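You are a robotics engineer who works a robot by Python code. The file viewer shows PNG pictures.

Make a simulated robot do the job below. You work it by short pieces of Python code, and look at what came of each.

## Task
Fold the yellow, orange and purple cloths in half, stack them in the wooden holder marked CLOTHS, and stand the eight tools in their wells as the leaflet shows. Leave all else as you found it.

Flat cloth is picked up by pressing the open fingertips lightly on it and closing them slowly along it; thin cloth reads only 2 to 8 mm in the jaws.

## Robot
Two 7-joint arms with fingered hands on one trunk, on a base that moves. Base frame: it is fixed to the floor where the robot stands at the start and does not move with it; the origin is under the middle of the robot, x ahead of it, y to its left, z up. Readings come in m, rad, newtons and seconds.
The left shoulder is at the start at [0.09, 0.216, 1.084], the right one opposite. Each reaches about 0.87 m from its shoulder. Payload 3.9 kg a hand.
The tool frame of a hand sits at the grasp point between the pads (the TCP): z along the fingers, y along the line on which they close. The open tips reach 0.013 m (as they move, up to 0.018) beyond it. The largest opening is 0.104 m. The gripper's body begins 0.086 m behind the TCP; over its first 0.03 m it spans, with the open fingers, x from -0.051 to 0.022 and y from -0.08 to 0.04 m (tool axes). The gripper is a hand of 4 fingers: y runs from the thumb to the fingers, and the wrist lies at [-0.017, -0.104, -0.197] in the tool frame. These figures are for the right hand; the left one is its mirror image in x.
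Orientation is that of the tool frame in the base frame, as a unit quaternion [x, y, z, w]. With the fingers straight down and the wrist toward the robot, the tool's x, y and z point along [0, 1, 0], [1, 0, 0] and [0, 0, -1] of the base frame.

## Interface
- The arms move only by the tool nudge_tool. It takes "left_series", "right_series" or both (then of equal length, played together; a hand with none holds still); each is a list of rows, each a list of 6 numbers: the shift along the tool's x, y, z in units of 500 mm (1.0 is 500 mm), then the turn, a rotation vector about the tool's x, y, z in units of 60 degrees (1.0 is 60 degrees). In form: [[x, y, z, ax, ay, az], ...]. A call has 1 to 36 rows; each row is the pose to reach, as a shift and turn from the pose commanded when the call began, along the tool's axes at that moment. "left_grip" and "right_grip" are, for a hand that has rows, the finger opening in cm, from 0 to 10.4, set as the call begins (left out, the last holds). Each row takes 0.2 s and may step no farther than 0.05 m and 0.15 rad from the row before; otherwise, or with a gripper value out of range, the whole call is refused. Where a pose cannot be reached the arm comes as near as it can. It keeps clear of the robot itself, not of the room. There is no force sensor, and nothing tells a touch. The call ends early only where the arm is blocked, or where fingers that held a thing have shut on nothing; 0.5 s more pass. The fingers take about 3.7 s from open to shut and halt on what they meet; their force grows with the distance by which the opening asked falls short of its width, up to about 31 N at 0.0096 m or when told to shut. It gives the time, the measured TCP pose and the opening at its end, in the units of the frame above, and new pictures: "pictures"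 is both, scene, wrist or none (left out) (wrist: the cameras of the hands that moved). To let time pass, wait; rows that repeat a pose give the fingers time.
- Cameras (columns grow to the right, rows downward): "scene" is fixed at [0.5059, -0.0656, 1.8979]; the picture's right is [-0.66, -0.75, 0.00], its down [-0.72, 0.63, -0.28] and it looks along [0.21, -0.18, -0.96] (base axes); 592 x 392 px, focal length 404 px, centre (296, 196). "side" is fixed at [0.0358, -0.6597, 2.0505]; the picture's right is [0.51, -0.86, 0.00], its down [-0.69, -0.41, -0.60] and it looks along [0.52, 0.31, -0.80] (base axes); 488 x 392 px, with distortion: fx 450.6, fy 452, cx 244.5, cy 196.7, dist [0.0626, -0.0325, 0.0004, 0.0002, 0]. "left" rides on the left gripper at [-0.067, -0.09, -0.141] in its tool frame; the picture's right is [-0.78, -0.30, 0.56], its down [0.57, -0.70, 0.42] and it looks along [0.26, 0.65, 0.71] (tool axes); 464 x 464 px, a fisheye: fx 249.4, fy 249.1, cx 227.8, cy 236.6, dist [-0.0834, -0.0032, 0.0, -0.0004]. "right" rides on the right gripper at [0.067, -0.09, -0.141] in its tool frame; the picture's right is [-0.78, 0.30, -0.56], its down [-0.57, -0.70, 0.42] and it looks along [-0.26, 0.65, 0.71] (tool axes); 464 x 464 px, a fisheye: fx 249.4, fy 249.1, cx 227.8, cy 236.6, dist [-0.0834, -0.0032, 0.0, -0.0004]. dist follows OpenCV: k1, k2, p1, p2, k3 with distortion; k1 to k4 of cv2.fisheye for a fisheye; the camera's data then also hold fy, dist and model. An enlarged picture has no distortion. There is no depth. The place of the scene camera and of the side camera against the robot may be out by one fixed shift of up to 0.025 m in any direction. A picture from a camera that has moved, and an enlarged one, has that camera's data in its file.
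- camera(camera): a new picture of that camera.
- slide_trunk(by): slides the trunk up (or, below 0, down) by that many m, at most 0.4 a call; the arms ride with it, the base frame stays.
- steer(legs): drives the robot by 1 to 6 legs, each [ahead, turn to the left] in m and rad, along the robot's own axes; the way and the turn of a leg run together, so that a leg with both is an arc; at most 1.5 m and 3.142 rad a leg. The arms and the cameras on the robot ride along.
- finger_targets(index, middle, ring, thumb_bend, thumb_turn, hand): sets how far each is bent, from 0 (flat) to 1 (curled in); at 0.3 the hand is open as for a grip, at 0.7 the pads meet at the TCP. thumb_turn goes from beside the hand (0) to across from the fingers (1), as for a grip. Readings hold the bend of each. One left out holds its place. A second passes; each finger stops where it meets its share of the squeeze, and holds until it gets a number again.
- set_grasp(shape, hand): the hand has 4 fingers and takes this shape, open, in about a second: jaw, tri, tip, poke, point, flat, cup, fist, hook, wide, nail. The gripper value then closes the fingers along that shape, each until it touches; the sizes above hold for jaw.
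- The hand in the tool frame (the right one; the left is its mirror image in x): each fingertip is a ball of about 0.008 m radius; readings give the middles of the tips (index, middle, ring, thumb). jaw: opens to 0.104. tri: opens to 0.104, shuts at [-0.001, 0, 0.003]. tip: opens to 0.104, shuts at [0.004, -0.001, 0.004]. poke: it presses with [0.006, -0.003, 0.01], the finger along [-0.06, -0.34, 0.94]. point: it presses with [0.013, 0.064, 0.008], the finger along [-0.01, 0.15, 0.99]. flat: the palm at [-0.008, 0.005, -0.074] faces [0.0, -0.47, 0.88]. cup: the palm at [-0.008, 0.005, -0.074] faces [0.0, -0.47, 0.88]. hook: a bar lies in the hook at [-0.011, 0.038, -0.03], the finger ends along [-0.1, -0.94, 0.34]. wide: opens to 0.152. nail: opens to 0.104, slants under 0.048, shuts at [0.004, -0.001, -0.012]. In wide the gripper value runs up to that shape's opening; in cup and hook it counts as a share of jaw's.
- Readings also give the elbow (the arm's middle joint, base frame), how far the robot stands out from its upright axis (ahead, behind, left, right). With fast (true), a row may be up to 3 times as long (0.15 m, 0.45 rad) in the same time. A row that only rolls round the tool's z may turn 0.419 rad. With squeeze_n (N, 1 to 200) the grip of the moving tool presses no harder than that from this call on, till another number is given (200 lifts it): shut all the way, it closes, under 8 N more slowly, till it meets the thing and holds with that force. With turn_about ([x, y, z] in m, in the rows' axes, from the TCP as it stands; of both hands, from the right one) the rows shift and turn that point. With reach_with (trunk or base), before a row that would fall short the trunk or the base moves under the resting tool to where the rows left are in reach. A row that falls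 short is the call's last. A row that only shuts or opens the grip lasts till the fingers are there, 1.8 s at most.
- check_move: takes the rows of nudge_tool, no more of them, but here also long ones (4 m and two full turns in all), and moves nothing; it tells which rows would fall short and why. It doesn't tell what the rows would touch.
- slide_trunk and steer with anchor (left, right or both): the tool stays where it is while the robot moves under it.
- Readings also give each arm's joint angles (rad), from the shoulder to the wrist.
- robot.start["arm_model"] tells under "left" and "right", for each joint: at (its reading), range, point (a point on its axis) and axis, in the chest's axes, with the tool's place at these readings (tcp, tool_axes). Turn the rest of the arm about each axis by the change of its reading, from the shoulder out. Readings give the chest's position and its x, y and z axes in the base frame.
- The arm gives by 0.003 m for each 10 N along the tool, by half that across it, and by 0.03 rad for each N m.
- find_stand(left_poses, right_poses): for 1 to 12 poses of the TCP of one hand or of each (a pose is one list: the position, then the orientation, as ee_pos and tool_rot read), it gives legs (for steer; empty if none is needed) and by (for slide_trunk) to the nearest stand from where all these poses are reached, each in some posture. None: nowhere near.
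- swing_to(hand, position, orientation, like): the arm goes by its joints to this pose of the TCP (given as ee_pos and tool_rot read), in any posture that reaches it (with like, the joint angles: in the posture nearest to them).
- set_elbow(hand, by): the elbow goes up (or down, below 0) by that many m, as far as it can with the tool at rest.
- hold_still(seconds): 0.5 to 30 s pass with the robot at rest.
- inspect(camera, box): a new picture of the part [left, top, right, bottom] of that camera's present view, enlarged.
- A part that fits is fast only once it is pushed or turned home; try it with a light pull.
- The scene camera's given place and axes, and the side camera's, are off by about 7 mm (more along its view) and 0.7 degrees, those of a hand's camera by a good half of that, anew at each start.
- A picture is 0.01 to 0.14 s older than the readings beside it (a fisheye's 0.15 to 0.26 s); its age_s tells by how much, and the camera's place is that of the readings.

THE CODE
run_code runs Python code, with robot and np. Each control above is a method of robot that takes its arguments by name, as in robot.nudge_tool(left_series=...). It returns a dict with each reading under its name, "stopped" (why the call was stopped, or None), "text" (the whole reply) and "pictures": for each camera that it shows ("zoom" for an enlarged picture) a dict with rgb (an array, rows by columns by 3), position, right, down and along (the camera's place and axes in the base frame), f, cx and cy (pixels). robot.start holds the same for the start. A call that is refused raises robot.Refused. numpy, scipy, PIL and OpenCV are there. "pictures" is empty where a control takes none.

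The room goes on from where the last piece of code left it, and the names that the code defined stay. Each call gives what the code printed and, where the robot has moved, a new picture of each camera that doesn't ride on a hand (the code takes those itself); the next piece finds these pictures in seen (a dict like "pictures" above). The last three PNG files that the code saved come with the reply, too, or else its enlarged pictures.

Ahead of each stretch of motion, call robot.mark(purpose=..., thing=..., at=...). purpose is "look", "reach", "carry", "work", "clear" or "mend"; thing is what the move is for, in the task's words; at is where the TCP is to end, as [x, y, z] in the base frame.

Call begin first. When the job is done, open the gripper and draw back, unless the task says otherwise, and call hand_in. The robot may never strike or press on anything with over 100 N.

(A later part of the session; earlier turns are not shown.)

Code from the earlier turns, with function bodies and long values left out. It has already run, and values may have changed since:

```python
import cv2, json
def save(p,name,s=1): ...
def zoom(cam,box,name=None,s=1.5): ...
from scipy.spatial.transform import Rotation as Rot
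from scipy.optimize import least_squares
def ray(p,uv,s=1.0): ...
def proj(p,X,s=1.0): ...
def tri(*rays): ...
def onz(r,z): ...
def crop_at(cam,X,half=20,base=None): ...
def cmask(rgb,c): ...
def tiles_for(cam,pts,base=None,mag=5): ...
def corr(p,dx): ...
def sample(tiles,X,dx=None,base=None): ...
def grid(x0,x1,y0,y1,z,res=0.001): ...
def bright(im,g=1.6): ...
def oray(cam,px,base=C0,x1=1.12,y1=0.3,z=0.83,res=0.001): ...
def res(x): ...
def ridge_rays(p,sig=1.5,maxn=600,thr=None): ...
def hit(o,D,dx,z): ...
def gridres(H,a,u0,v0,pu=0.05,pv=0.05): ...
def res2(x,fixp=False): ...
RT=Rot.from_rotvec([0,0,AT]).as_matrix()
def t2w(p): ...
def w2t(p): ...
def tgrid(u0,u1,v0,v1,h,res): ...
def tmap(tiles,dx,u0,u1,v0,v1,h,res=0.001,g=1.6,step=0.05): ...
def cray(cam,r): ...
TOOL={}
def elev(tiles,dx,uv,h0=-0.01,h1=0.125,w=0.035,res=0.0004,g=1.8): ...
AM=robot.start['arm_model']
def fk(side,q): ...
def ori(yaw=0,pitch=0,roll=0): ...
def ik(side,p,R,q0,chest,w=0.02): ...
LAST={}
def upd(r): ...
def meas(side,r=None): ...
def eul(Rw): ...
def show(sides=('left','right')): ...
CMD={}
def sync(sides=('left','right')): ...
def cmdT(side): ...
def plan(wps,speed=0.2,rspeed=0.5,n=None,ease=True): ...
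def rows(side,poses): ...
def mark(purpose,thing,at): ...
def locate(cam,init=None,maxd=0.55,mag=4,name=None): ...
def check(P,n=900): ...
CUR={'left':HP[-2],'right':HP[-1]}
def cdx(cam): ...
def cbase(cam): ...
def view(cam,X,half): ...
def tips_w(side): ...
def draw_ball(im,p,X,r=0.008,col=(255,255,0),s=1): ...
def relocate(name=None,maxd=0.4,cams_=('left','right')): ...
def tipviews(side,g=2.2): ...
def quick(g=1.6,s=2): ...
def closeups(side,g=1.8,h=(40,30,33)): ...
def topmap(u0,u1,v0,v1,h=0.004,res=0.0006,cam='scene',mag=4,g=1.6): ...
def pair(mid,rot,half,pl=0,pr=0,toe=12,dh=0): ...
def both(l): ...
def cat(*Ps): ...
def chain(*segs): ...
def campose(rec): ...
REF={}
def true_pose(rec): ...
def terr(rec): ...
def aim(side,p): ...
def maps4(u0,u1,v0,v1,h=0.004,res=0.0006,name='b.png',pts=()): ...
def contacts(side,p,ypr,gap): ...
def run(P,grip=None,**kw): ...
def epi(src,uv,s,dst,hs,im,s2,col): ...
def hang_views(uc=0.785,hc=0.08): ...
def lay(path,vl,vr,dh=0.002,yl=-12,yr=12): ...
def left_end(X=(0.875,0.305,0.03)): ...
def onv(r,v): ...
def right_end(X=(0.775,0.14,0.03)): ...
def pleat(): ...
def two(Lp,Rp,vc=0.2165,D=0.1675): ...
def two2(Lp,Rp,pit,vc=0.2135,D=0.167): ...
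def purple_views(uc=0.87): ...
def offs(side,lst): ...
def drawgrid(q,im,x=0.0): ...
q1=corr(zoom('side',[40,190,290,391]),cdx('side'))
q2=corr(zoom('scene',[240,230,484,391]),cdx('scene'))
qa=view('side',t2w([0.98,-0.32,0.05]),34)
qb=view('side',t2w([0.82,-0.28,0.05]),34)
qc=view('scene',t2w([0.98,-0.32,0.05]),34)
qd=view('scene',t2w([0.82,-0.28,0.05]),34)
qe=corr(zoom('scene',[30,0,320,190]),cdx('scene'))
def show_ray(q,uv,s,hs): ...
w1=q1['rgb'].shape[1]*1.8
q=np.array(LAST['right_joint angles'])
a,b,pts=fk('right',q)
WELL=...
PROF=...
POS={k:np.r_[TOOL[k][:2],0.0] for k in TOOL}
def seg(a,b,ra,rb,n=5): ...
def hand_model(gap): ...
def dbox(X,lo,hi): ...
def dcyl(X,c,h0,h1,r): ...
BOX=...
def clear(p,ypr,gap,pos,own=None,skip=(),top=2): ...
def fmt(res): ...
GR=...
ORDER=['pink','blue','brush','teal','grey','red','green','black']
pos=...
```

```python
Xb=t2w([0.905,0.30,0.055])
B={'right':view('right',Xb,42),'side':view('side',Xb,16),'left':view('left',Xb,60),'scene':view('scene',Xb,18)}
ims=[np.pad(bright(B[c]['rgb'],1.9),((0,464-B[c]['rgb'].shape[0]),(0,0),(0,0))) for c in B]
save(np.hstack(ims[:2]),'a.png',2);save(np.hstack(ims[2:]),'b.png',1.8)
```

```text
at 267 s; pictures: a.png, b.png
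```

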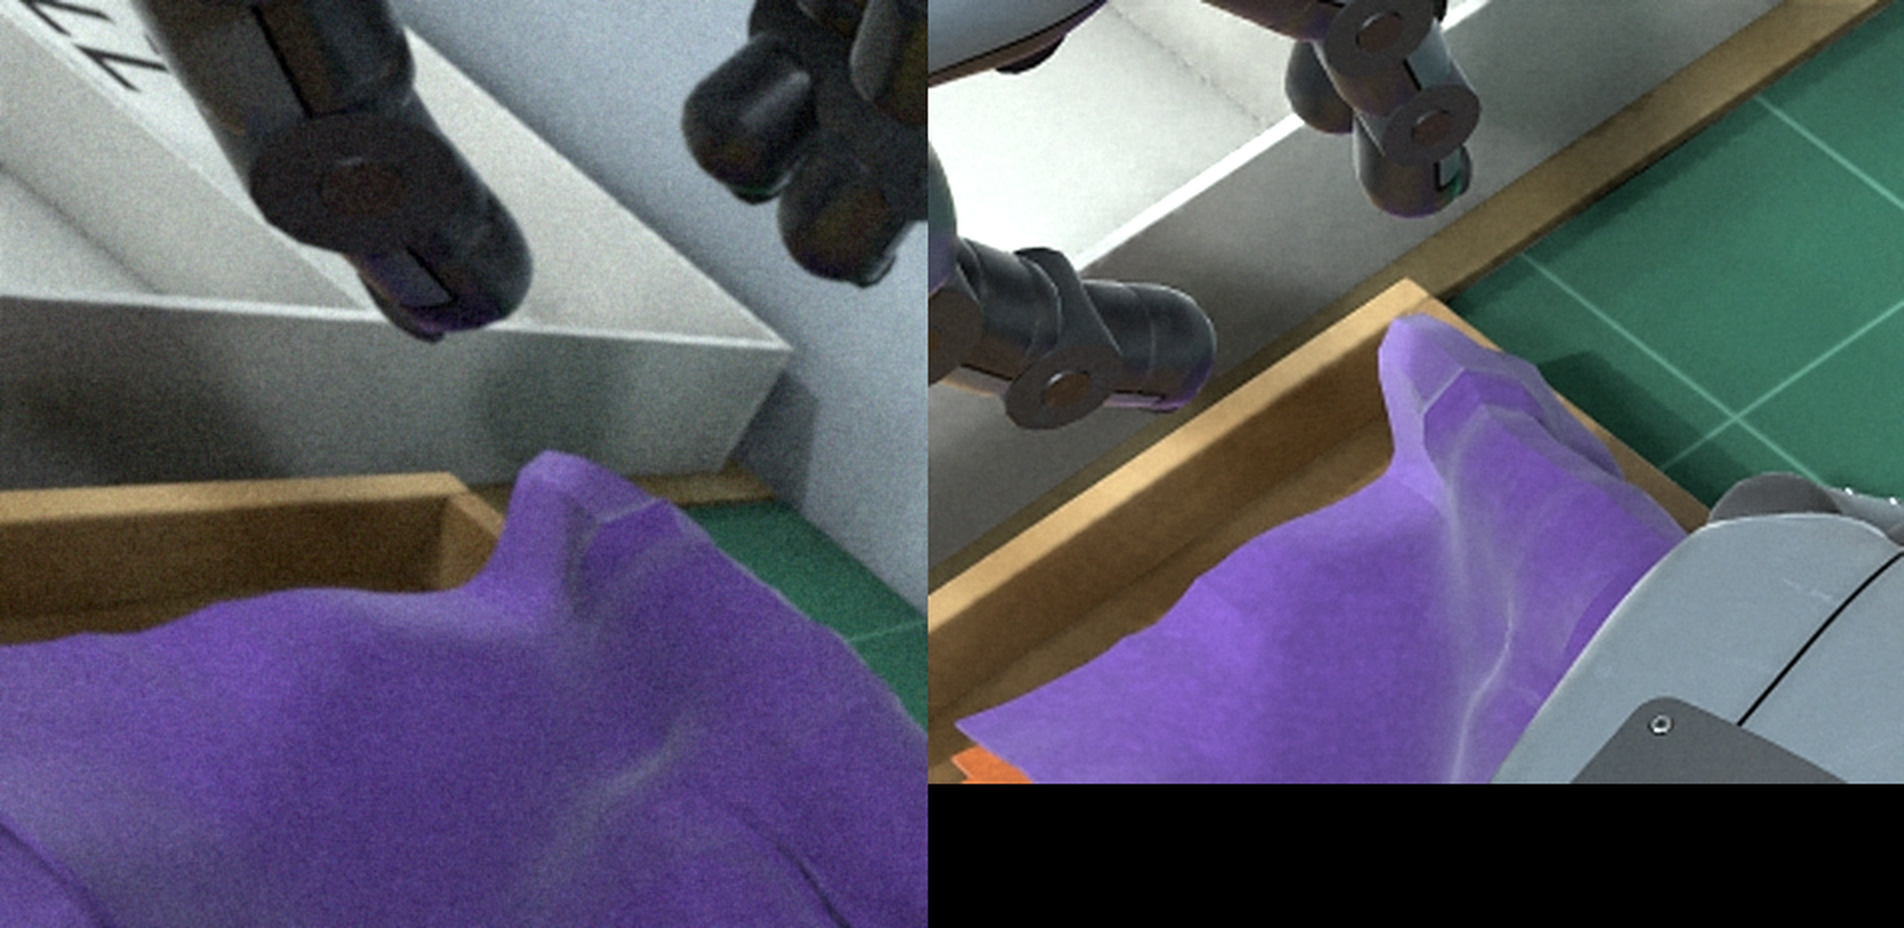

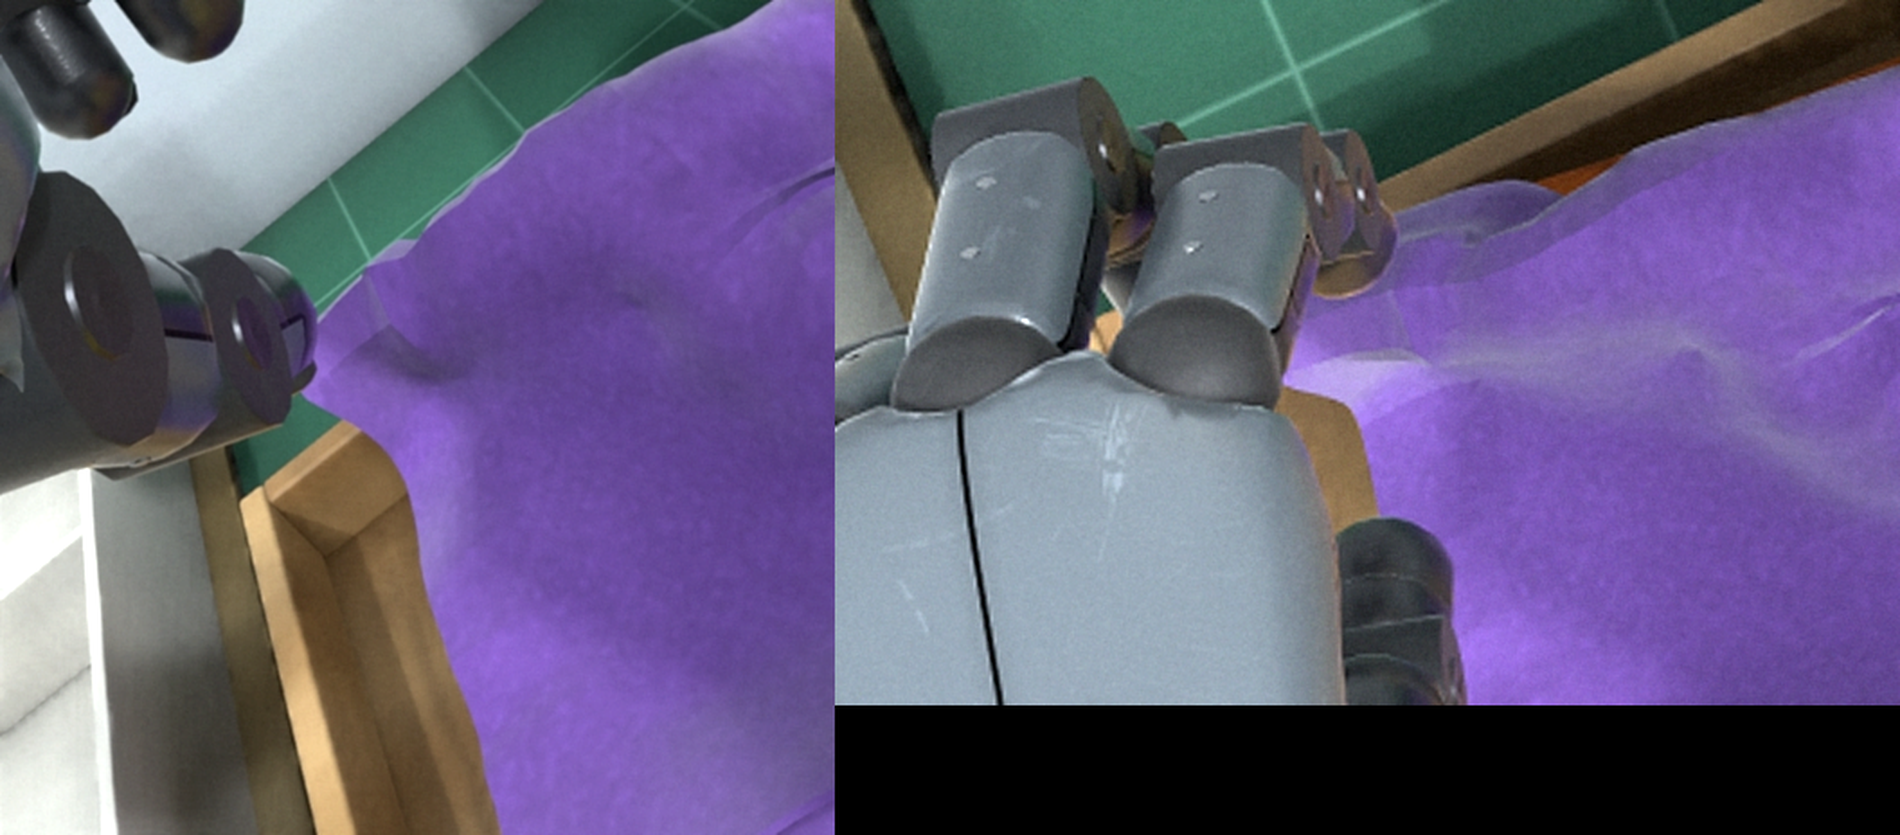

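```python
def T2(a,b,c=None):
    rs=[ray(B['right'],a,2),ray(B['side'],(b[0]-928,b[1]),2)]
    if c: rs.append(ray(B['scene'],(c[0]-835,c[1]),1.8))
    X,e=tri(*rs);return np.round(w2t(X),4),np.round(np.array(e)*1000,1)
print('top',T2((548,452),(1405,316)))
print('vertex1',T2((598,521),(1424,412)))
print('vertex2',T2((668,502),(1464,371)))
print('foot',T2((470,588),(1388,476)))
print('side bulge',T2((215,603),(1200,578)))
print('holder corner',T2((452,473),(1406,279)))
```

```text
top (array([0.9158, 0.3158, 0.0556]), array([0.4, 0.4]))
vertex1 (array([0.9022, 0.2955, 0.0596]), array([0.3, 0.3]))
vertex2 (array([0.9076, 0.2914, 0.0669]), array([0.1, 0.1]))
foot (array([0.9041, 0.3084, 0.0351]), array([0.2, 0.2]))
side bulge (array([0.8735, 0.317 , 0.0293]), array([0.4, 0.4]))
holder corner (array([0.9381, 0.3435, 0.0274]), array([0., 0.]))
at 267 s; pictures: none, as the robot has not moved
```

```python
mark('reach','pink bottle',cmdT('right')[0])
r=upd(robot.steer(legs=[[0.09,0.0]],anchor='both'))
print(r['text'][:300]);show()
sync()
relocate(maxd=0.45)
for s in('left','right'): print(s,w2t(true_pose(CUR[s])[0]),cmdT(s))
```

```text
t: 269.4
left_ee_pos: [0.9238, 0.065, 0.9204]
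left_tool_rot: [0.817, 0.503, 0.148, 0.24]
left_finger_gap: 0.0299
left_shape: tri
left_bend: [0.59, 0.6, 0.95, 0.58, 1.0]
left_fingertips: [[-0.0091, 0.022, 0.0042], [0.0109, 0.0222, 0.0043], [0.0298, -0.0067, -0.0545], [0.0003, -0.0231, 0.003]]
left_jo
t 269.4 stopped None base [0.2654, -0.0616, -0.255] chest [0.2719 0.005  0.3891]
left tcp [0.8775 0.2959 0.1168] ypr [-12.2  32.8   0. ] gap 0.0299 elbow [0.36 0.47 0.22] q [-0.028, 0.995, -0.346, 1.984, 0.117, -0.417, 0.845]
    bend [0.59, 0.6, 0.95, 0.58, 1.0] tips [[-0.0091, 0.022, 0.0042], [0.0109, 0.0222, 0.0043], [0.0298, -0.0067, -0.0545], [0.0003, -0.0231, 0.003]]
right tcp [0.8625 0.1305 0.1128] ypr [12.  32.7 -0.2] gap 0.0294 elbow [ 0.6  -0.26  0.24] q [0.967, 0.405, -1.428, 1.662, -0.255, -1.23, 1.648]
    bend [0.59, 0.6, 0.95, 0.58, 1.0] tips [[0.0087, 0.0224, 0.0038], [-0.0112, 0.0222, 0.0039], [-0.0302, -0.0078, -0.0543], [0.0011, -0.0231, 0.0028]]
left pts 2010 inl 0.93 dpos(table) mm [ 1.9  0.  -6.5] drot(table) mrad [13.4 11.3  3.2] | tool axes [ 0.4 -1.9  6.5] [13.9 10.8  3.1] sd [0.11 0.03 0.08 0.15 0.33 0.11]
right pts 2185 inl 0.99 dpos(table) mm [-4.1  3.2  2.8] drot(table) mrad [-2.  13.4  7.9] | tool axes [ 3.9 -1.3 -4.2] [13.5  5.  -6.3] sd [0.04 0.03 0.05 0.14 0.16 0.09]
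left [0.8786 0.2944 0.1138] (array([0.8775, 0.2959, 0.1168]), array([-12.1601,  32.7549,   0.0267]))
right [0.8647 0.1295 0.1108] (array([0.8625, 0.1305, 0.1128]), array([11.9763, 32.7197, -0.241 ]))
at 269 s; pictures: scene, side, 4028_zoom.png, 4029_zoom.png, 4030_zoom.png
```

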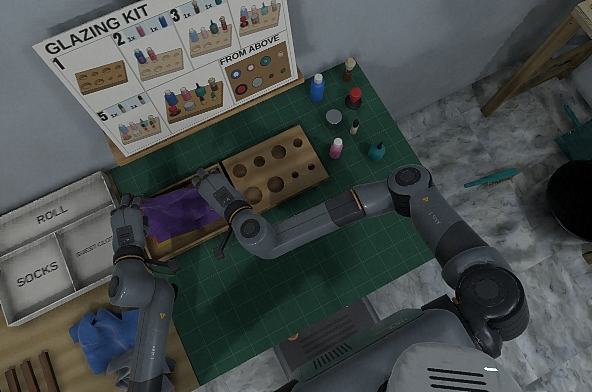

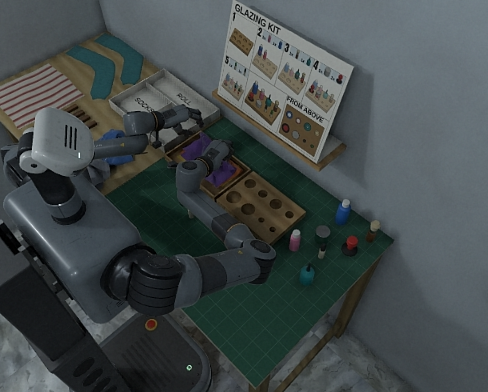

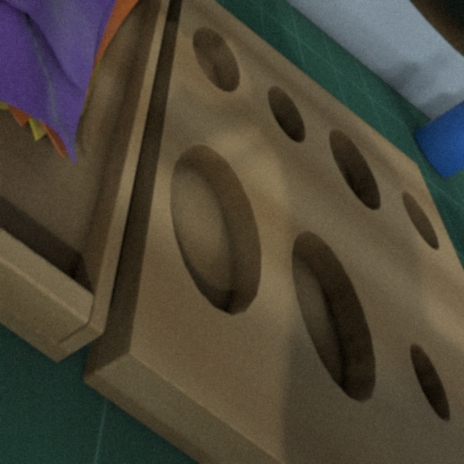

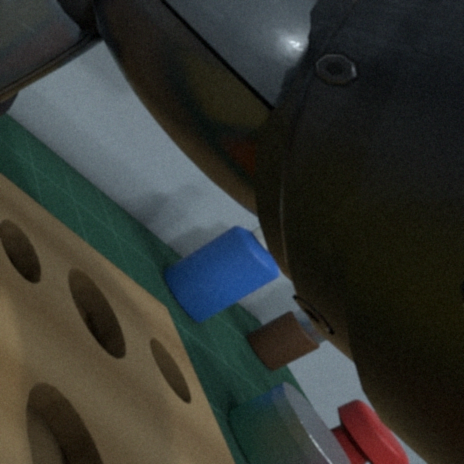

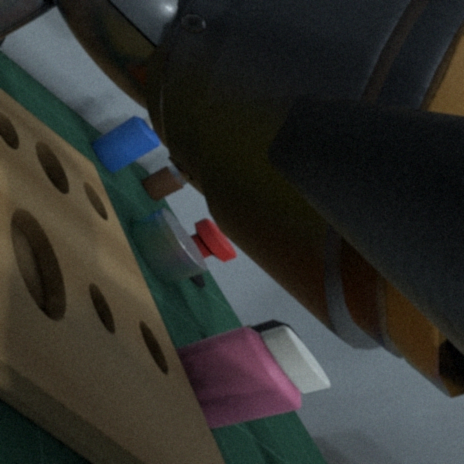

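```python
from scipy.spatial import ConvexHull
from scipy.ndimage import map_coordinates, gaussian_filter
BODY={'blue':[0.0188,0.002,0.076],'pink':[0.015,0.002,0.063],'teal':[0.020,0.002,0.048],'brush':[0.013,0.002,0.044],'red':[0.0248,0.0005,0.0035],'grey':[0.0223,0.001,0.043],'black':[0.009,0.001,0.044],'green':[0.009,0.001,0.044]}
def tproj(q,X): return proj(q,np.atleast_2d(X)@RT.T+t2w([0,0,0]))
def axR(a,b): return Rot.from_rotvec([-b,a,0]).as_matrix()   # axis leans by a toward +u, b toward +v
def outline(q,x,r,f,ht,step=5.0):
    ph=np.linspace(0,2*np.pi,180,endpoint=False)
    pr=[(r-f+f*np.sin(t),f-f*np.cos(t)) for t in np.linspace(0,np.pi/2,5)]+[(r,ht)]
    Lo=np.vstack([np.stack([a*np.cos(ph),a*np.sin(ph),np.full_like(ph,b)],1) for a,b in pr])
    R=axR(*x[3:5]);uv=tproj(q,x[:3]+Lo@R.T);H=ConvexHull(uv).vertices
    H=np.r_[H,H[0]];d=np.r_[0,np.cumsum(np.linalg.norm(np.diff(uv[H],axis=0),axis=1))]
    s=np.arange(0,d[-1],step);I=lambda s,A:np.stack([np.interp(s%d[-1],d,A[H][:,i]) for i in range(A.shape[1])],1)
    L=I(s,Lo);t=I(s+2,uv)-I(s-2,uv);n=np.stack([t[:,1],-t[:,0]],1);n/=np.linalg.norm(n,axis=1)[:,None]
    ok=L[:,2]<ht-1e-5
    return L[ok],n[ok]
def edges(q,uv,n,rng,thr=0.05):
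    if 'g' not in q: q['g']=gaussian_filter(np.log(q['rgb'].astype(float)+12),(1.2,1.2,0))
    g=q['g'];s=np.arange(-rng,rng+0.01,0.5);t=np.stack([-n[:,1],n[:,0]],1);V=0
    for o in(-2,0,2):
        Pp=uv[:,None]+n[:,None]*s[None,:,None]+o*t[:,None]
        V=V+np.stack([map_coordinates(g[...,c],[Pp[...,1],Pp[...,0]],order=1,mode='nearest') for c in range(3)],-1)/3
    G=np.linalg.norm(np.gradient(V,0.5,axis=1),axis=2);Gw=G*np.exp(-0.5*(s/(rng*0.9))**2)
    i=np.clip(Gw.argmax(1),1,len(s)-2);k=np.arange(len(uv));a,b,c=G[k,i-1],G[k,i],G[k,i+1]
    off=s[i]+0.5*np.clip(0.5*(a-c)/np.minimum(a-2*b+c,-1e-9),-1,1)
    Hh,Ww=g.shape[:2];ok=(b>thr*0.5)&(i>1)&(i<len(s)-2)&(uv[:,0]>3)&(uv[:,0]<Ww-4)&(uv[:,1]>3)&(uv[:,1]<Hh-4)
    return uv+n*off[:,None],ok,b
def campos(q): return w2t(np.array(q['position']))
def occluded(q,X,S,m=0.001):
    if S is None: return np.zeros(len(X),bool)
    o=campos(q);D=X-o;Ln=np.linalg.norm(D,axis=1);D=D/Ln[:,None];C=S[:,:3]-o
    keep=np.linalg.norm(C,axis=1)>S[:,3]+0.012;C=C[keep];rr=S[keep,3]
    t=D@C.T;d=np.sqrt(np.maximum((C**2).sum(1)[None]-t**2,0))
    return ((d<rr+m)&(t>0)&(t<Ln[:,None]+0.004)).any(1)
def fit_tool(Q,k,x0,free=(0,1),S=None,prior=None,rngs=(0.003,0.0015,0.0007,0.0006),shape=False,extra=None):
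    x=np.array(x0,float);sh=np.array(BODY[k],float);free=list(free)
    for rg in rngs:
        obs=[]
        for q in Q:
            L,n=outline(q,x,*sh);X=x[:3]+L@axR(*x[3:5]).T;sc=np.linalg.norm(campos(q)-x[:3])/q['f']
            e,ok,b=edges(q,tproj(q,X),n,max(rg/sc,3));ok&=~occluded(q,X,S)
            obs.append((q,L[ok],n[ok],e[ok],sc))
        def res(z):
            y=x.copy();y[free]=z[:len(free)];out=[]
            for q,L,n,e,sc in obs:
                if len(L)==0: out.append(np.zeros(0));continue
                L=L.copy()
                if shape: L[:,:2]*=(1+z[-1]/sh[0])
                out.append(((tproj(q,y[:3]+L@axR(*y[3:5]).T)-e)*n).sum(1)*sc)
            return y,out
        def f(z):
            y,out=res(z);e=np.concatenate(out)/max(rg/4,0.00018)
            e=np.sign(e)*np.sqrt(np.log1p(e*e))*0.5
            if prior is not None: e=np.r_[e,((y-np.array(x0))/prior)[free]]
            if extra is not None: e=np.r_[e,extra(y)]
            return e
        s=least_squares(f,np.r_[x[free],[0]*shape],x_scale=0.001);x,out=res(s.x)
        if shape: sh[0]+=s.x[-1]
    sd=np.sqrt(np.diag(np.linalg.pinv(s.jac.T@s.jac)))
    info=' '.join('%d/%d'%((np.abs(o)<0.0003).sum(),len(o)) for o in out)
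    return x,sh,obs,info,sd
def draw_fit(q,x,sh,ob=None,s=2,g=1.7,circles=()):
    im=cv2.resize(bright(q['rgb'],g),None,fx=s,fy=s,interpolation=cv2.INTER_CUBIC).copy()
    def dot(p,c,r=1): cv2.circle(im,tuple(np.round(((p+0.5)*s-0.5)*8).astype(int).tolist()),8*r,c,-1,cv2.LINE_AA,3)
    if x is not None:
        L,n=outline(q,x,*sh,step=9)
        for p in tproj(q,x[:3]+L@axR(*x[3:5]).T): dot(p,(255,255,0))
    if ob is not None:
        for p in ob[3][::2]: dot(p,(255,0,0))
    for c,r in circles:
        ph=np.linspace(0,2*np.pi,48,endpoint=False)
        for p in tproj(q,np.array(c)+r*np.stack([np.cos(ph),np.sin(ph),0*ph],1)): dot(p,(0,255,255))
    return im
def sheet(ims,name,cols=4):
    Hh=max(i.shape[0] for i in ims);Ww=max(i.shape[1] for i in ims)
    ims=[np.pad(i,((0,Hh-i.shape[0]),(0,Ww-i.shape[1]),(0,0))) for i in ims]
    while len(ims)%cols: ims.append(np.zeros_like(ims[0]))
    a=np.vstack([np.hstack(ims[i:i+cols]) for i in range(0,len(ims),cols)])
    save(a,name,min(1.0,1950/a.shape[1]))
ims={'side':[],'scene':[]}
for k in ORDER:
    if k=='green': continue
    X=t2w(POS[k]+[0,0,0.035]);Q=[view('side',X,20),view('scene',X,20)]
    x,sh,obs,info,sd=fit_tool(Q,k,np.r_[POS[k],0,0],shape=True)
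    print(k,np.round(x[:2],4),'d mm',np.round((x[:2]-POS[k][:2])*1000,2),'D',round(sh[0]*2000,2),info)
    for c,q,ob in zip(('side','scene'),Q,obs):
        im=draw_fit(q,x,sh,ob,s=1.3);w=im.shape[1]//2;ims[c].append(im[:,w-240:w+240])
sheet(ims['side'],'a.png');sheet(ims['scene'],'b.png')
```

```text
pink [ 0.823  -0.2274] d mm [-0.08 -0.08] D 30.08 68/69 65/65
blue [ 1.0082 -0.2676] d mm [ 1.38 -0.04] D 38.06 80/86 91/91
brush [ 1.0174 -0.3754] d mm [ 0.14 -1.  ] D 25.94 54/54 52/57
teal [ 0.7661 -0.3257] d mm [-0.12  0.38] D 39.96 68/68 67/67
grey [ 0.9092 -0.267 ] d mm [-0.43  0.47] D 43.7 36/59 48/68
red [ 0.9413 -0.354 ] d mm [-1.29 -0.78] D 49.25 40/48 36/50
black [ 0.8585 -0.3075] d mm [-0.56  0.4 ] D 17.86 33/46 45/45
at 269 s; pictures: a.png, b.png
```

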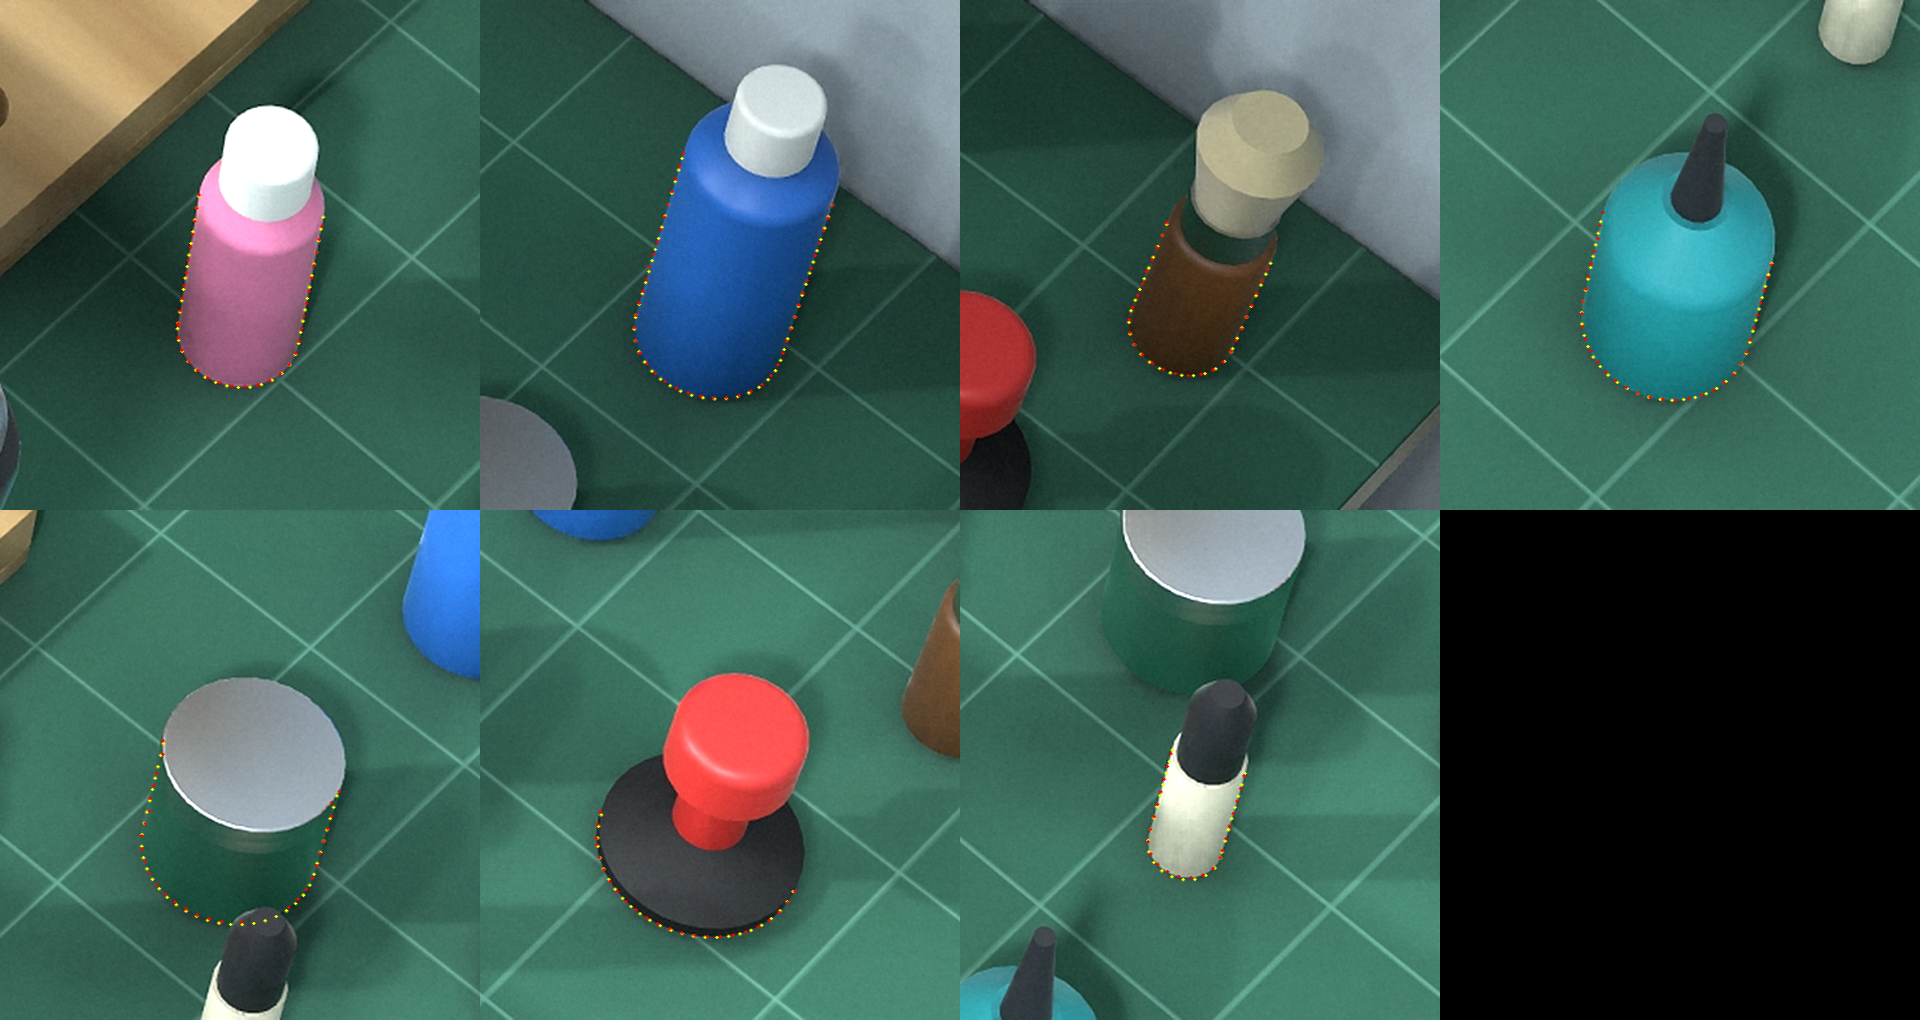

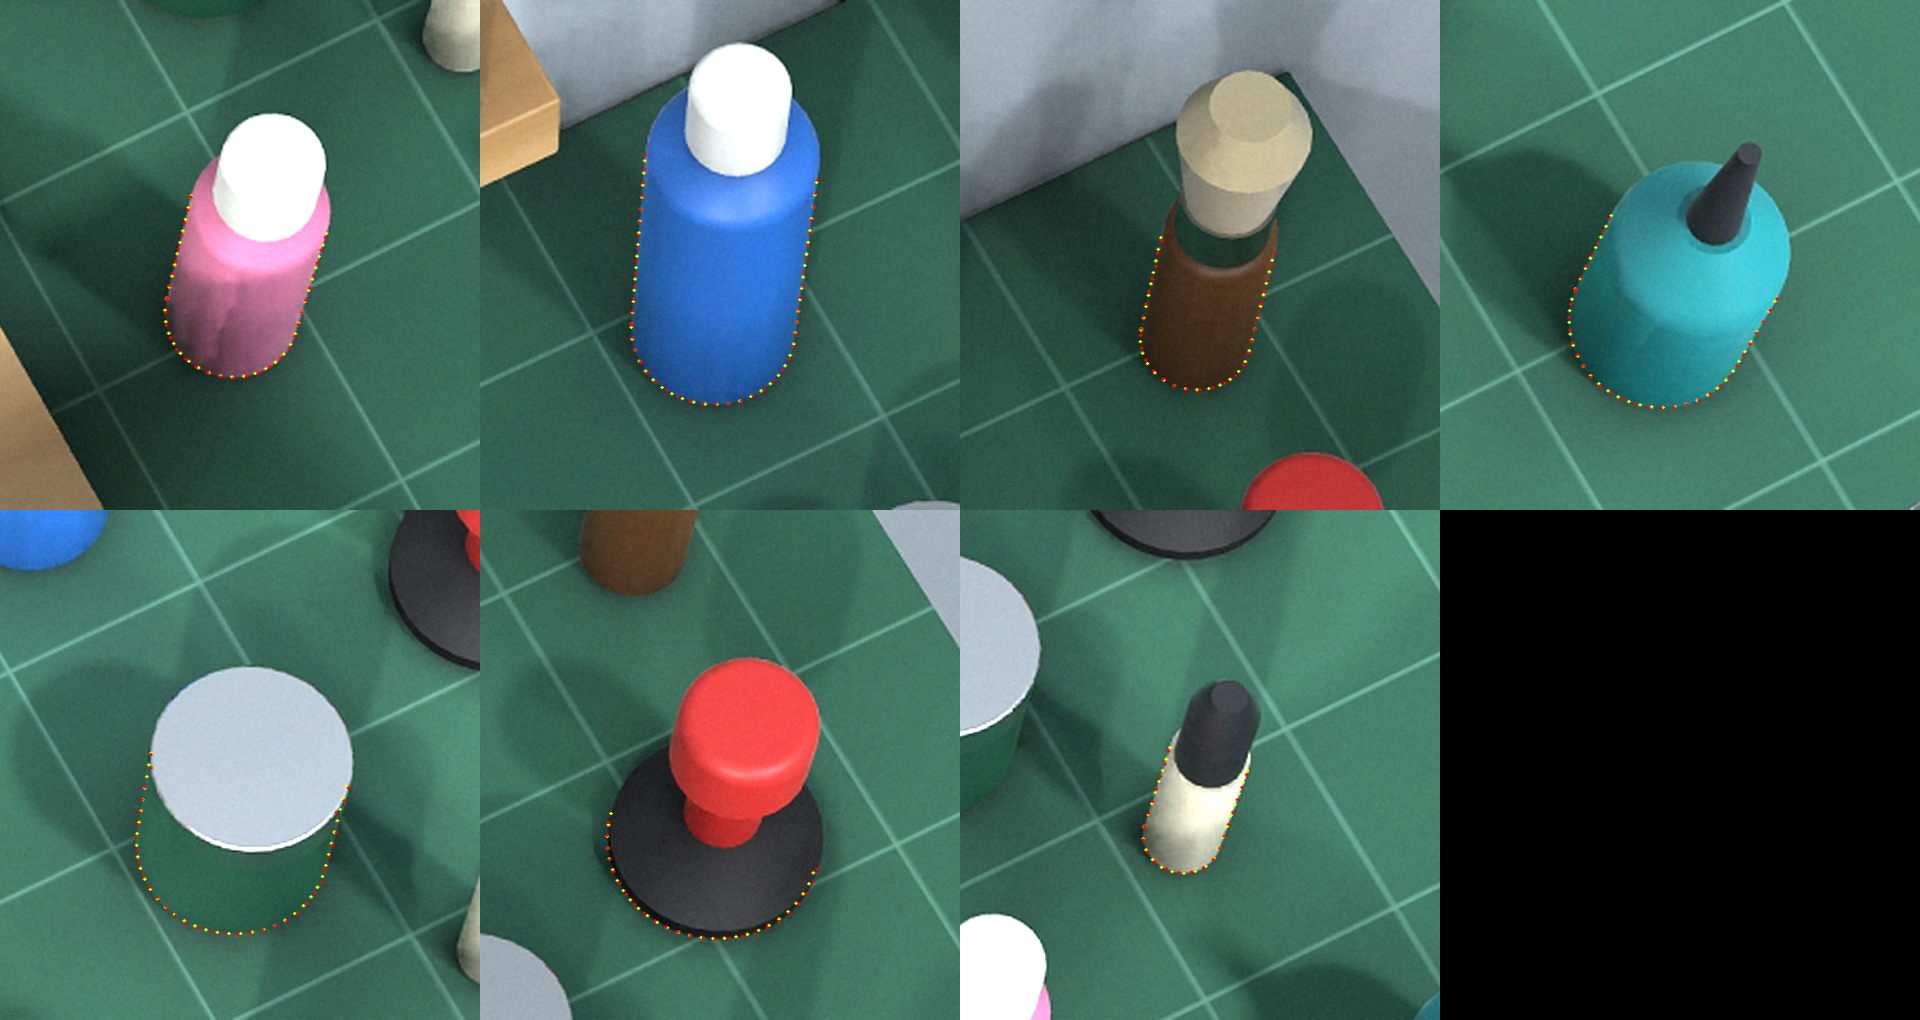

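```python
POS.update(pink=np.array([0.823,-0.2274,0]),blue=np.array([1.0082,-0.2676,0]),brush=np.array([1.0174,-0.3754,0]),teal=np.array([0.7661,-0.3257,0]),grey=np.array([0.9094,-0.2672,0]),red=np.array([0.9413,-0.354,0]),black=np.array([0.8587,-0.3077,0]))
BODY['blue'][0]=0.019;BODY['grey'][0]=0.022;BODY['red'][0]=0.0248
GR.update(blue=(0.070,0.038),grey=(0.038,0.044))
def Rtab(R): return RT.T@R
def rpose(side='right'):
    p,R=true_pose(CUR[side]);return w2t(p),RT.T@R
def hand_S(gap=None):
    p,R=rpose();S,L=hand_model(LAST['right_finger_gap'] if gap is None else gap);S=S[L!='cam']
    return np.c_[p+S[:,:3]@R.T,S[:,3]]
def path_clear(P,gap,skip=(),held=None,e=np.zeros(3)):
    """least clearance of the right hand (and of a held tool: (name, base in tool frame)) along the rows"""
    pr=CMD['right'];best={}
    for i,q in enumerate(P['right']):
        for t in(0.5,1.0):
            p=w2t(pr[0]*(1-t)+q[0]*t)+e;ypr=eul(q[1])
            g=gap[i] if np.ndim(gap) else gap
            for d,k,l in clear(p,ypr,g,POS,skip=skip,top=3):
                if k not in best or d<best[k][0]: best[k]=(d,l,i)
            if held:
                b=p+ori(*ypr)@held[1];ph=np.linspace(0,2*np.pi,16,endpoint=False)
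                X=np.vstack([b+np.c_[r_*np.cos(ph),r_*np.sin(ph),np.full(16,h_)] for h0,h1,r_ in PROF[held[0]] for h_ in np.linspace(h0,h1,4)])
                ds=[(dbox(X,lo,hi).min(),k) for k,(lo,hi) in BOX.items() if k!='mat']+[(np.min([dcyl(X,c,*pr_) for pr_ in PROF[k]]),k) for k,c in POS.items() if k!=held[0]]
                for d,k in ds:
                    k='held-'+k
                    if k not in best or d<best[k][0]: best[k]=(d,'',i)
        pr=q
    print('clear mm:',', '.join('%s/%s %.0f@%d'%(k,l,d*1000,i) for k,(d,l,i) in sorted(best.items(),key=lambda z:z[1][0])[:6]))
    return min(v[0] for v in best.values())
def grasp_xy(k,ypr):
    r_=GR[k][1]/2+0.008;y0=(r_-np.sqrt(r_**2-0.0001))/2-0.0004
    o=ori(*ypr)@np.array([-0.0008,y0,0.0035]);return np.r_[POS[k][:2]-o[:2],GR[k][0]]
def look_tool(k,x0=None,cams=('right',),free=(0,1),S=None,half={'right':42,'left':40,'side':20,'scene':20},name='a.png',**kw):
    x0=np.r_[POS[k],0,0] if x0 is None else np.array(x0)
    X=t2w(x0[:3]+[0,0,0.02]);Q=[view(c,X,half[c]*(1.35 if c=='right' and BODY[k][0]>0.017 else 1)) for c in cams]
    x,sh,obs,info,sd=fit_tool(Q,k,x0,free=free,S=hand_S() if S is None else S,**kw)
    print(k,'base',np.round(x[:3],4),'tilt deg',np.round(np.degrees(x[3:]),2),'fit',info,'sd',np.round(sd*1000,2))
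    sheet([draw_fit(q,x,sh,ob,s=1.4) for q,ob in zip(Q,obs)],name,cols=len(Q));return x
g=grasp_xy('pink',(5,0,0));print(g)
W={'right':[((0.835,0.03,0.135),(12,20,0)),((0.822,-0.16,0.135),(7,4,0)),((g[0],g[1],0.108),(5,0,0))],
   'left':[((0.85,0.293,0.135),(-24,26,0)),((0.81,0.28,0.145),(-47,17,0)),((0.80,0.275,0.145),(-55,15,0))]}
P=plan(W,speed=0.22,rspeed=0.55)
path_clear(P,0.046,e=np.array([0,0,-0.004]));r=check(P,300)
```

```text
[ 0.8222 -0.2267  0.054 ]
clear mm: pink/indextip 16@10, cloths/thumbtip 23@0, holder/thumbtip 58@0, black/middletip 62@10, grey/middletip 62@10, block/thumbtip 72@1
check(11 rows): every row is in reach
at 269 s; pictures: scene, side
```

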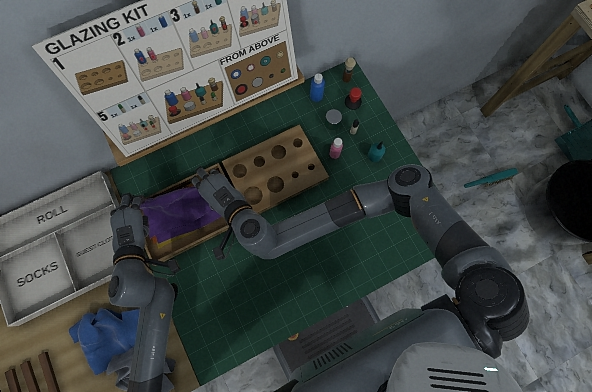

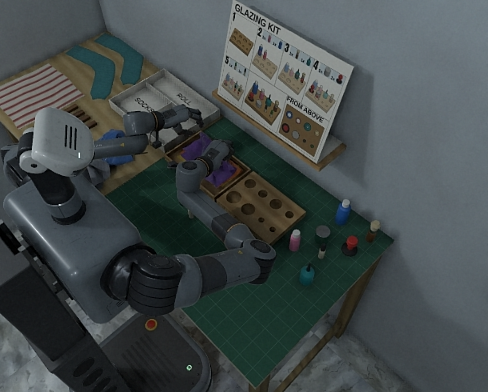

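```python
P=plan(W,speed=0.19,rspeed=0.5)
mark('reach','pink bottle',(g[0],g[1],0.108))
r=run(P,grip={'right':4.6})
relocate(maxd=0.45);show()
for s in('left','right'): print(s,w2t(true_pose(CUR[s])[0]),np.round(eul(true_pose(CUR[s])[1]),2),cmdT(s))
x=look_tool('pink',cams=('right','left'))
quick()
save(np.hstack([topmap(0.74,0.96,0.05,0.37,0.03,0.0005,cam=c)[0] for c in('scene','side')]),'b.png',1.5)
x=look_tool('pink',cams=('right',),name='c.png')
```

```text
right 13 rows; meas-cmd mm (table axes) [ 0.1 -0.4 -0.4] rot deg [ 0.07  0.09 -0.05]
left 13 rows; meas-cmd mm (table axes) [0.4 0.1 0.2] rot deg [ 0.08 -0.32  0.09]
left pts 3084 inl 0.97 dpos(table) mm [ 2.4  1.4 -4.3] drot(table) mrad [9.8 7.4 0.9] | tool axes [ 2.7 -0.9  4.3] [12.3 -0.2 -0.9] sd [0.04 0.04 0.04 0.15 0.11 0.09]
right pts 4556 inl 1.00 dpos(table) mm [-1.7  3.8  3.3] drot(table) mrad [ 3.7 14.9  9.7] | tool axes [ 3.9 -1.3 -3.3] [14.5  5.  -9.7] sd [0.03 0.04 0.02 0.12 0.1  0.06]
t 273.3 stopped None base [0.2654, -0.0616, -0.255] chest [0.2726 0.0048 0.3883]
left tcp [0.8004 0.2751 0.1452] ypr [-55.   15.1   0.3] gap 0.0299 elbow [0.39 0.49 0.27] q [0.065, 1.127, -0.026, 2.049, 1.641, -1.004, -0.574]
    bend [0.59, 0.6, 0.95, 0.58, 1.0] tips [[-0.0091, 0.022, 0.0042], [0.0109, 0.0222, 0.0043], [0.0298, -0.0067, -0.0545], [0.0003, -0.0231, 0.003]]
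right tcp [ 0.8223 -0.227   0.1076] ypr [ 5.  -0.1  0.1] gap 0.045 elbow [ 0.47 -0.48  0.38] q [0.752, 1.44, -1.096, 2.21, 0.7, -0.934, 1.173]
    bend [0.52, 0.53, 0.95, 0.53, 1.0] tips [[0.0098, 0.0313, 0.0046], [-0.0108, 0.0304, 0.004], [-0.0302, -0.0078, -0.0543], [-0.0012, -0.0314, 0.0033]]
left [0.8007 0.2741 0.1438] [-54.96  15.04  -0.22] (array([0.8  , 0.275, 0.145]), array([-55.,  15.,   0.]))
right [ 0.8233 -0.2282  0.1034] [ 4.97 -0.25  0.07] (array([ 0.8222, -0.2267,  0.108 ]), array([ 5., -0.,  0.]))
pink base [ 0.8229 -0.2274  0.    ] tilt deg [0. 0.] fit 91/91 2/37 sd [0.06 0.06]
pink base [ 0.823  -0.2274  0.    ] tilt deg [0. 0.] fit 91/91 sd [0.07 0.06]
at 273 s; pictures: scene, side, a.png, b.png, c.png
```

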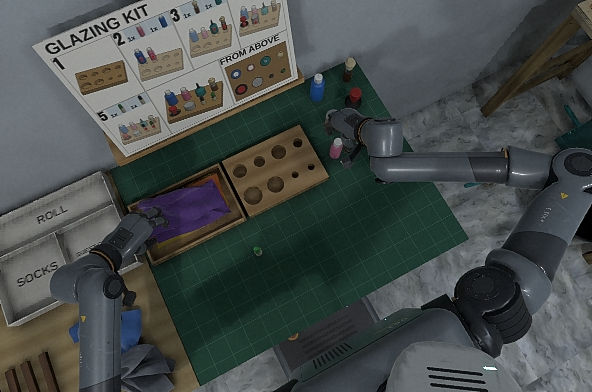

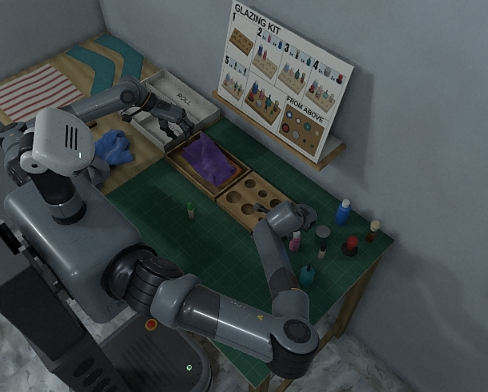

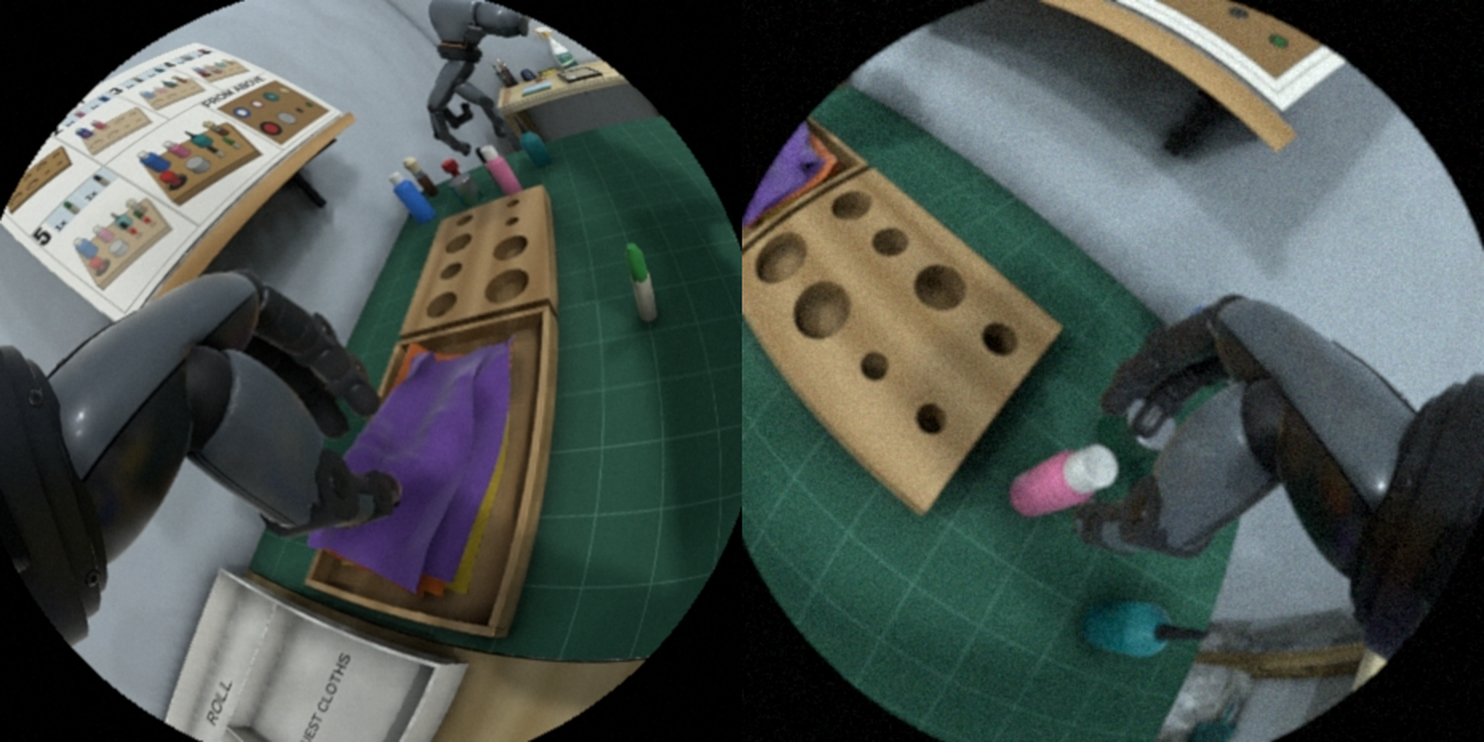

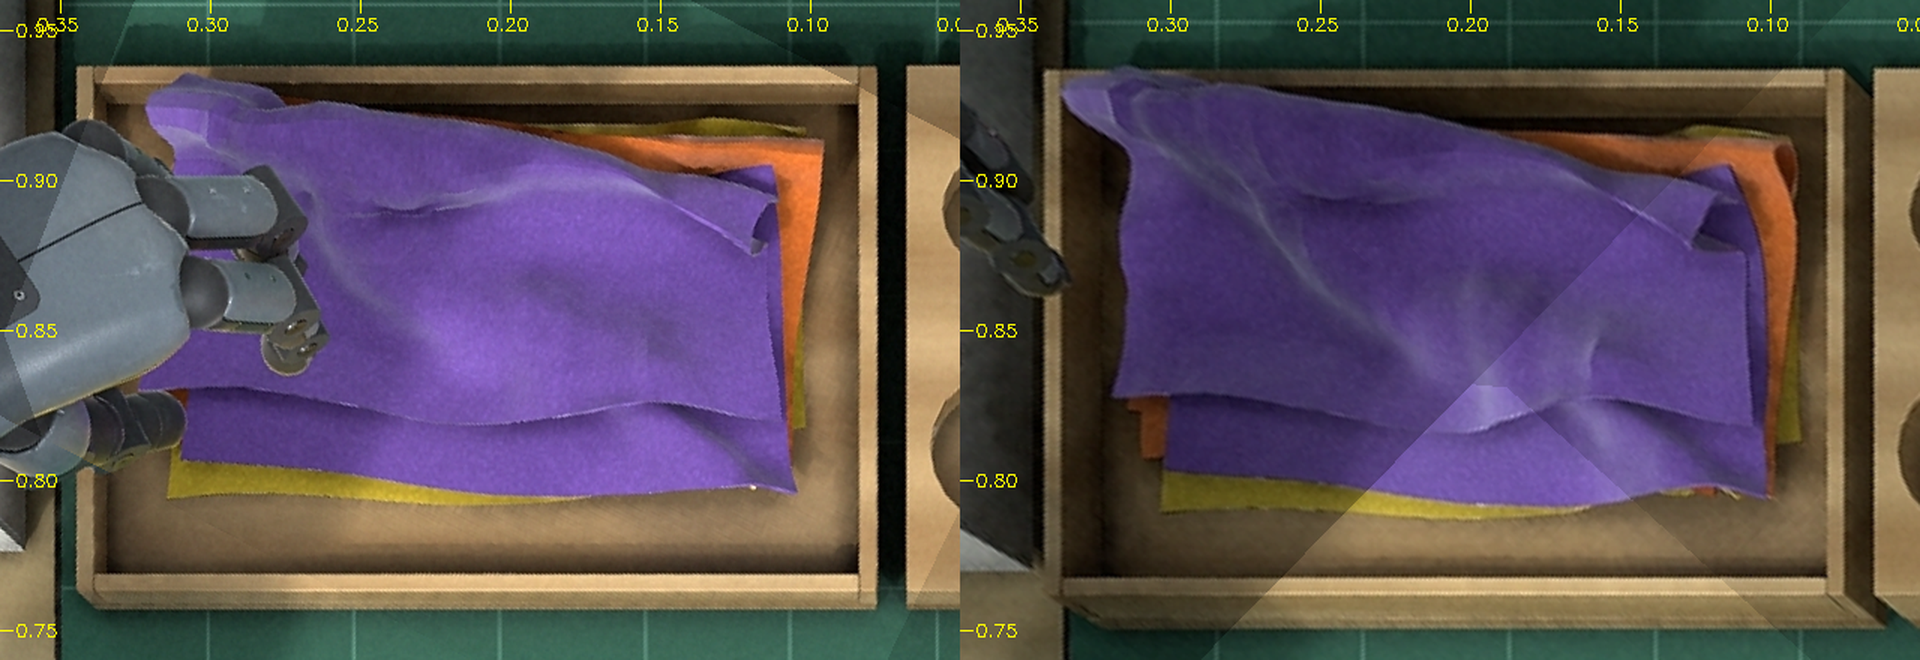

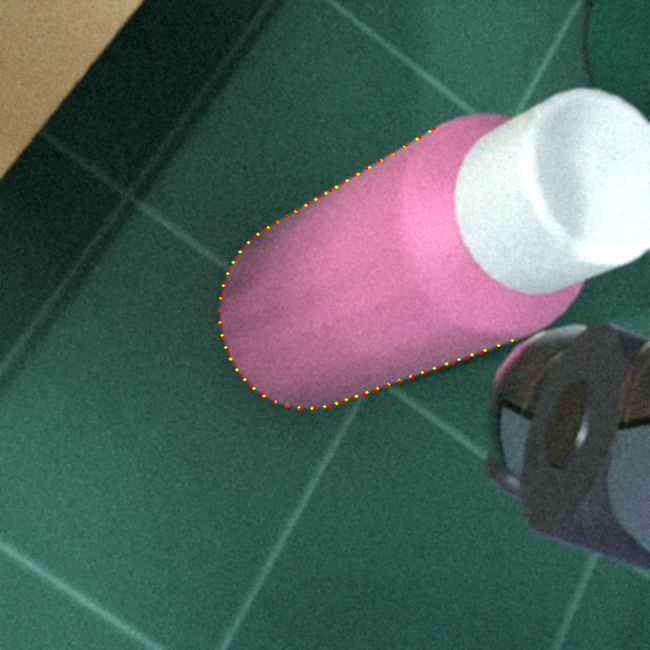

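```python
def tips_view(cams=('right','left','scene'),half={'right':50,'left':20,'scene':18,'side':16},name='a.png'):
    p,R=rpose();T_=p+np.array(LAST['right_fingertips'])[[0,1,3]]@R.T;ims=[]
    for c in cams:
        q=view(c,t2w(T_.mean(0)),half[c]);im=cv2.resize(bright(q['rgb'],2.2),None,fx=1.4,fy=1.4,interpolation=cv2.INTER_CUBIC).copy()
        for t in T_:
            uv=(tproj(q,t)[0]+0.5)*1.4-0.5;rr=0.008/np.linalg.norm(t-campos(q))*q['f']*1.4
            cv2.circle(im,tuple(np.round(uv*8).astype(int).tolist()),int(rr*8),(255,255,0),1,cv2.LINE_AA,3)
        ims.append(im)
    sheet(ims,name,cols=len(ims))
tips_view()
print(REF)
```

```text
{'left': (array([-0.001 ,  0.0292,  0.1754]), array([[-0.7712, -0.301 ,  0.561 ],
       [ 0.5755, -0.7064,  0.4121],
       [ 0.2723,  0.6406,  0.718 ]])), 'right': (array([0.0047, 0.0382, 0.1851]), array([[-0.7748,  0.3116, -0.55  ],
       [-0.5785, -0.7006,  0.4177],
       [-0.2552,  0.6419,  0.7231]]))}
at 273 s; pictures: a.png
```

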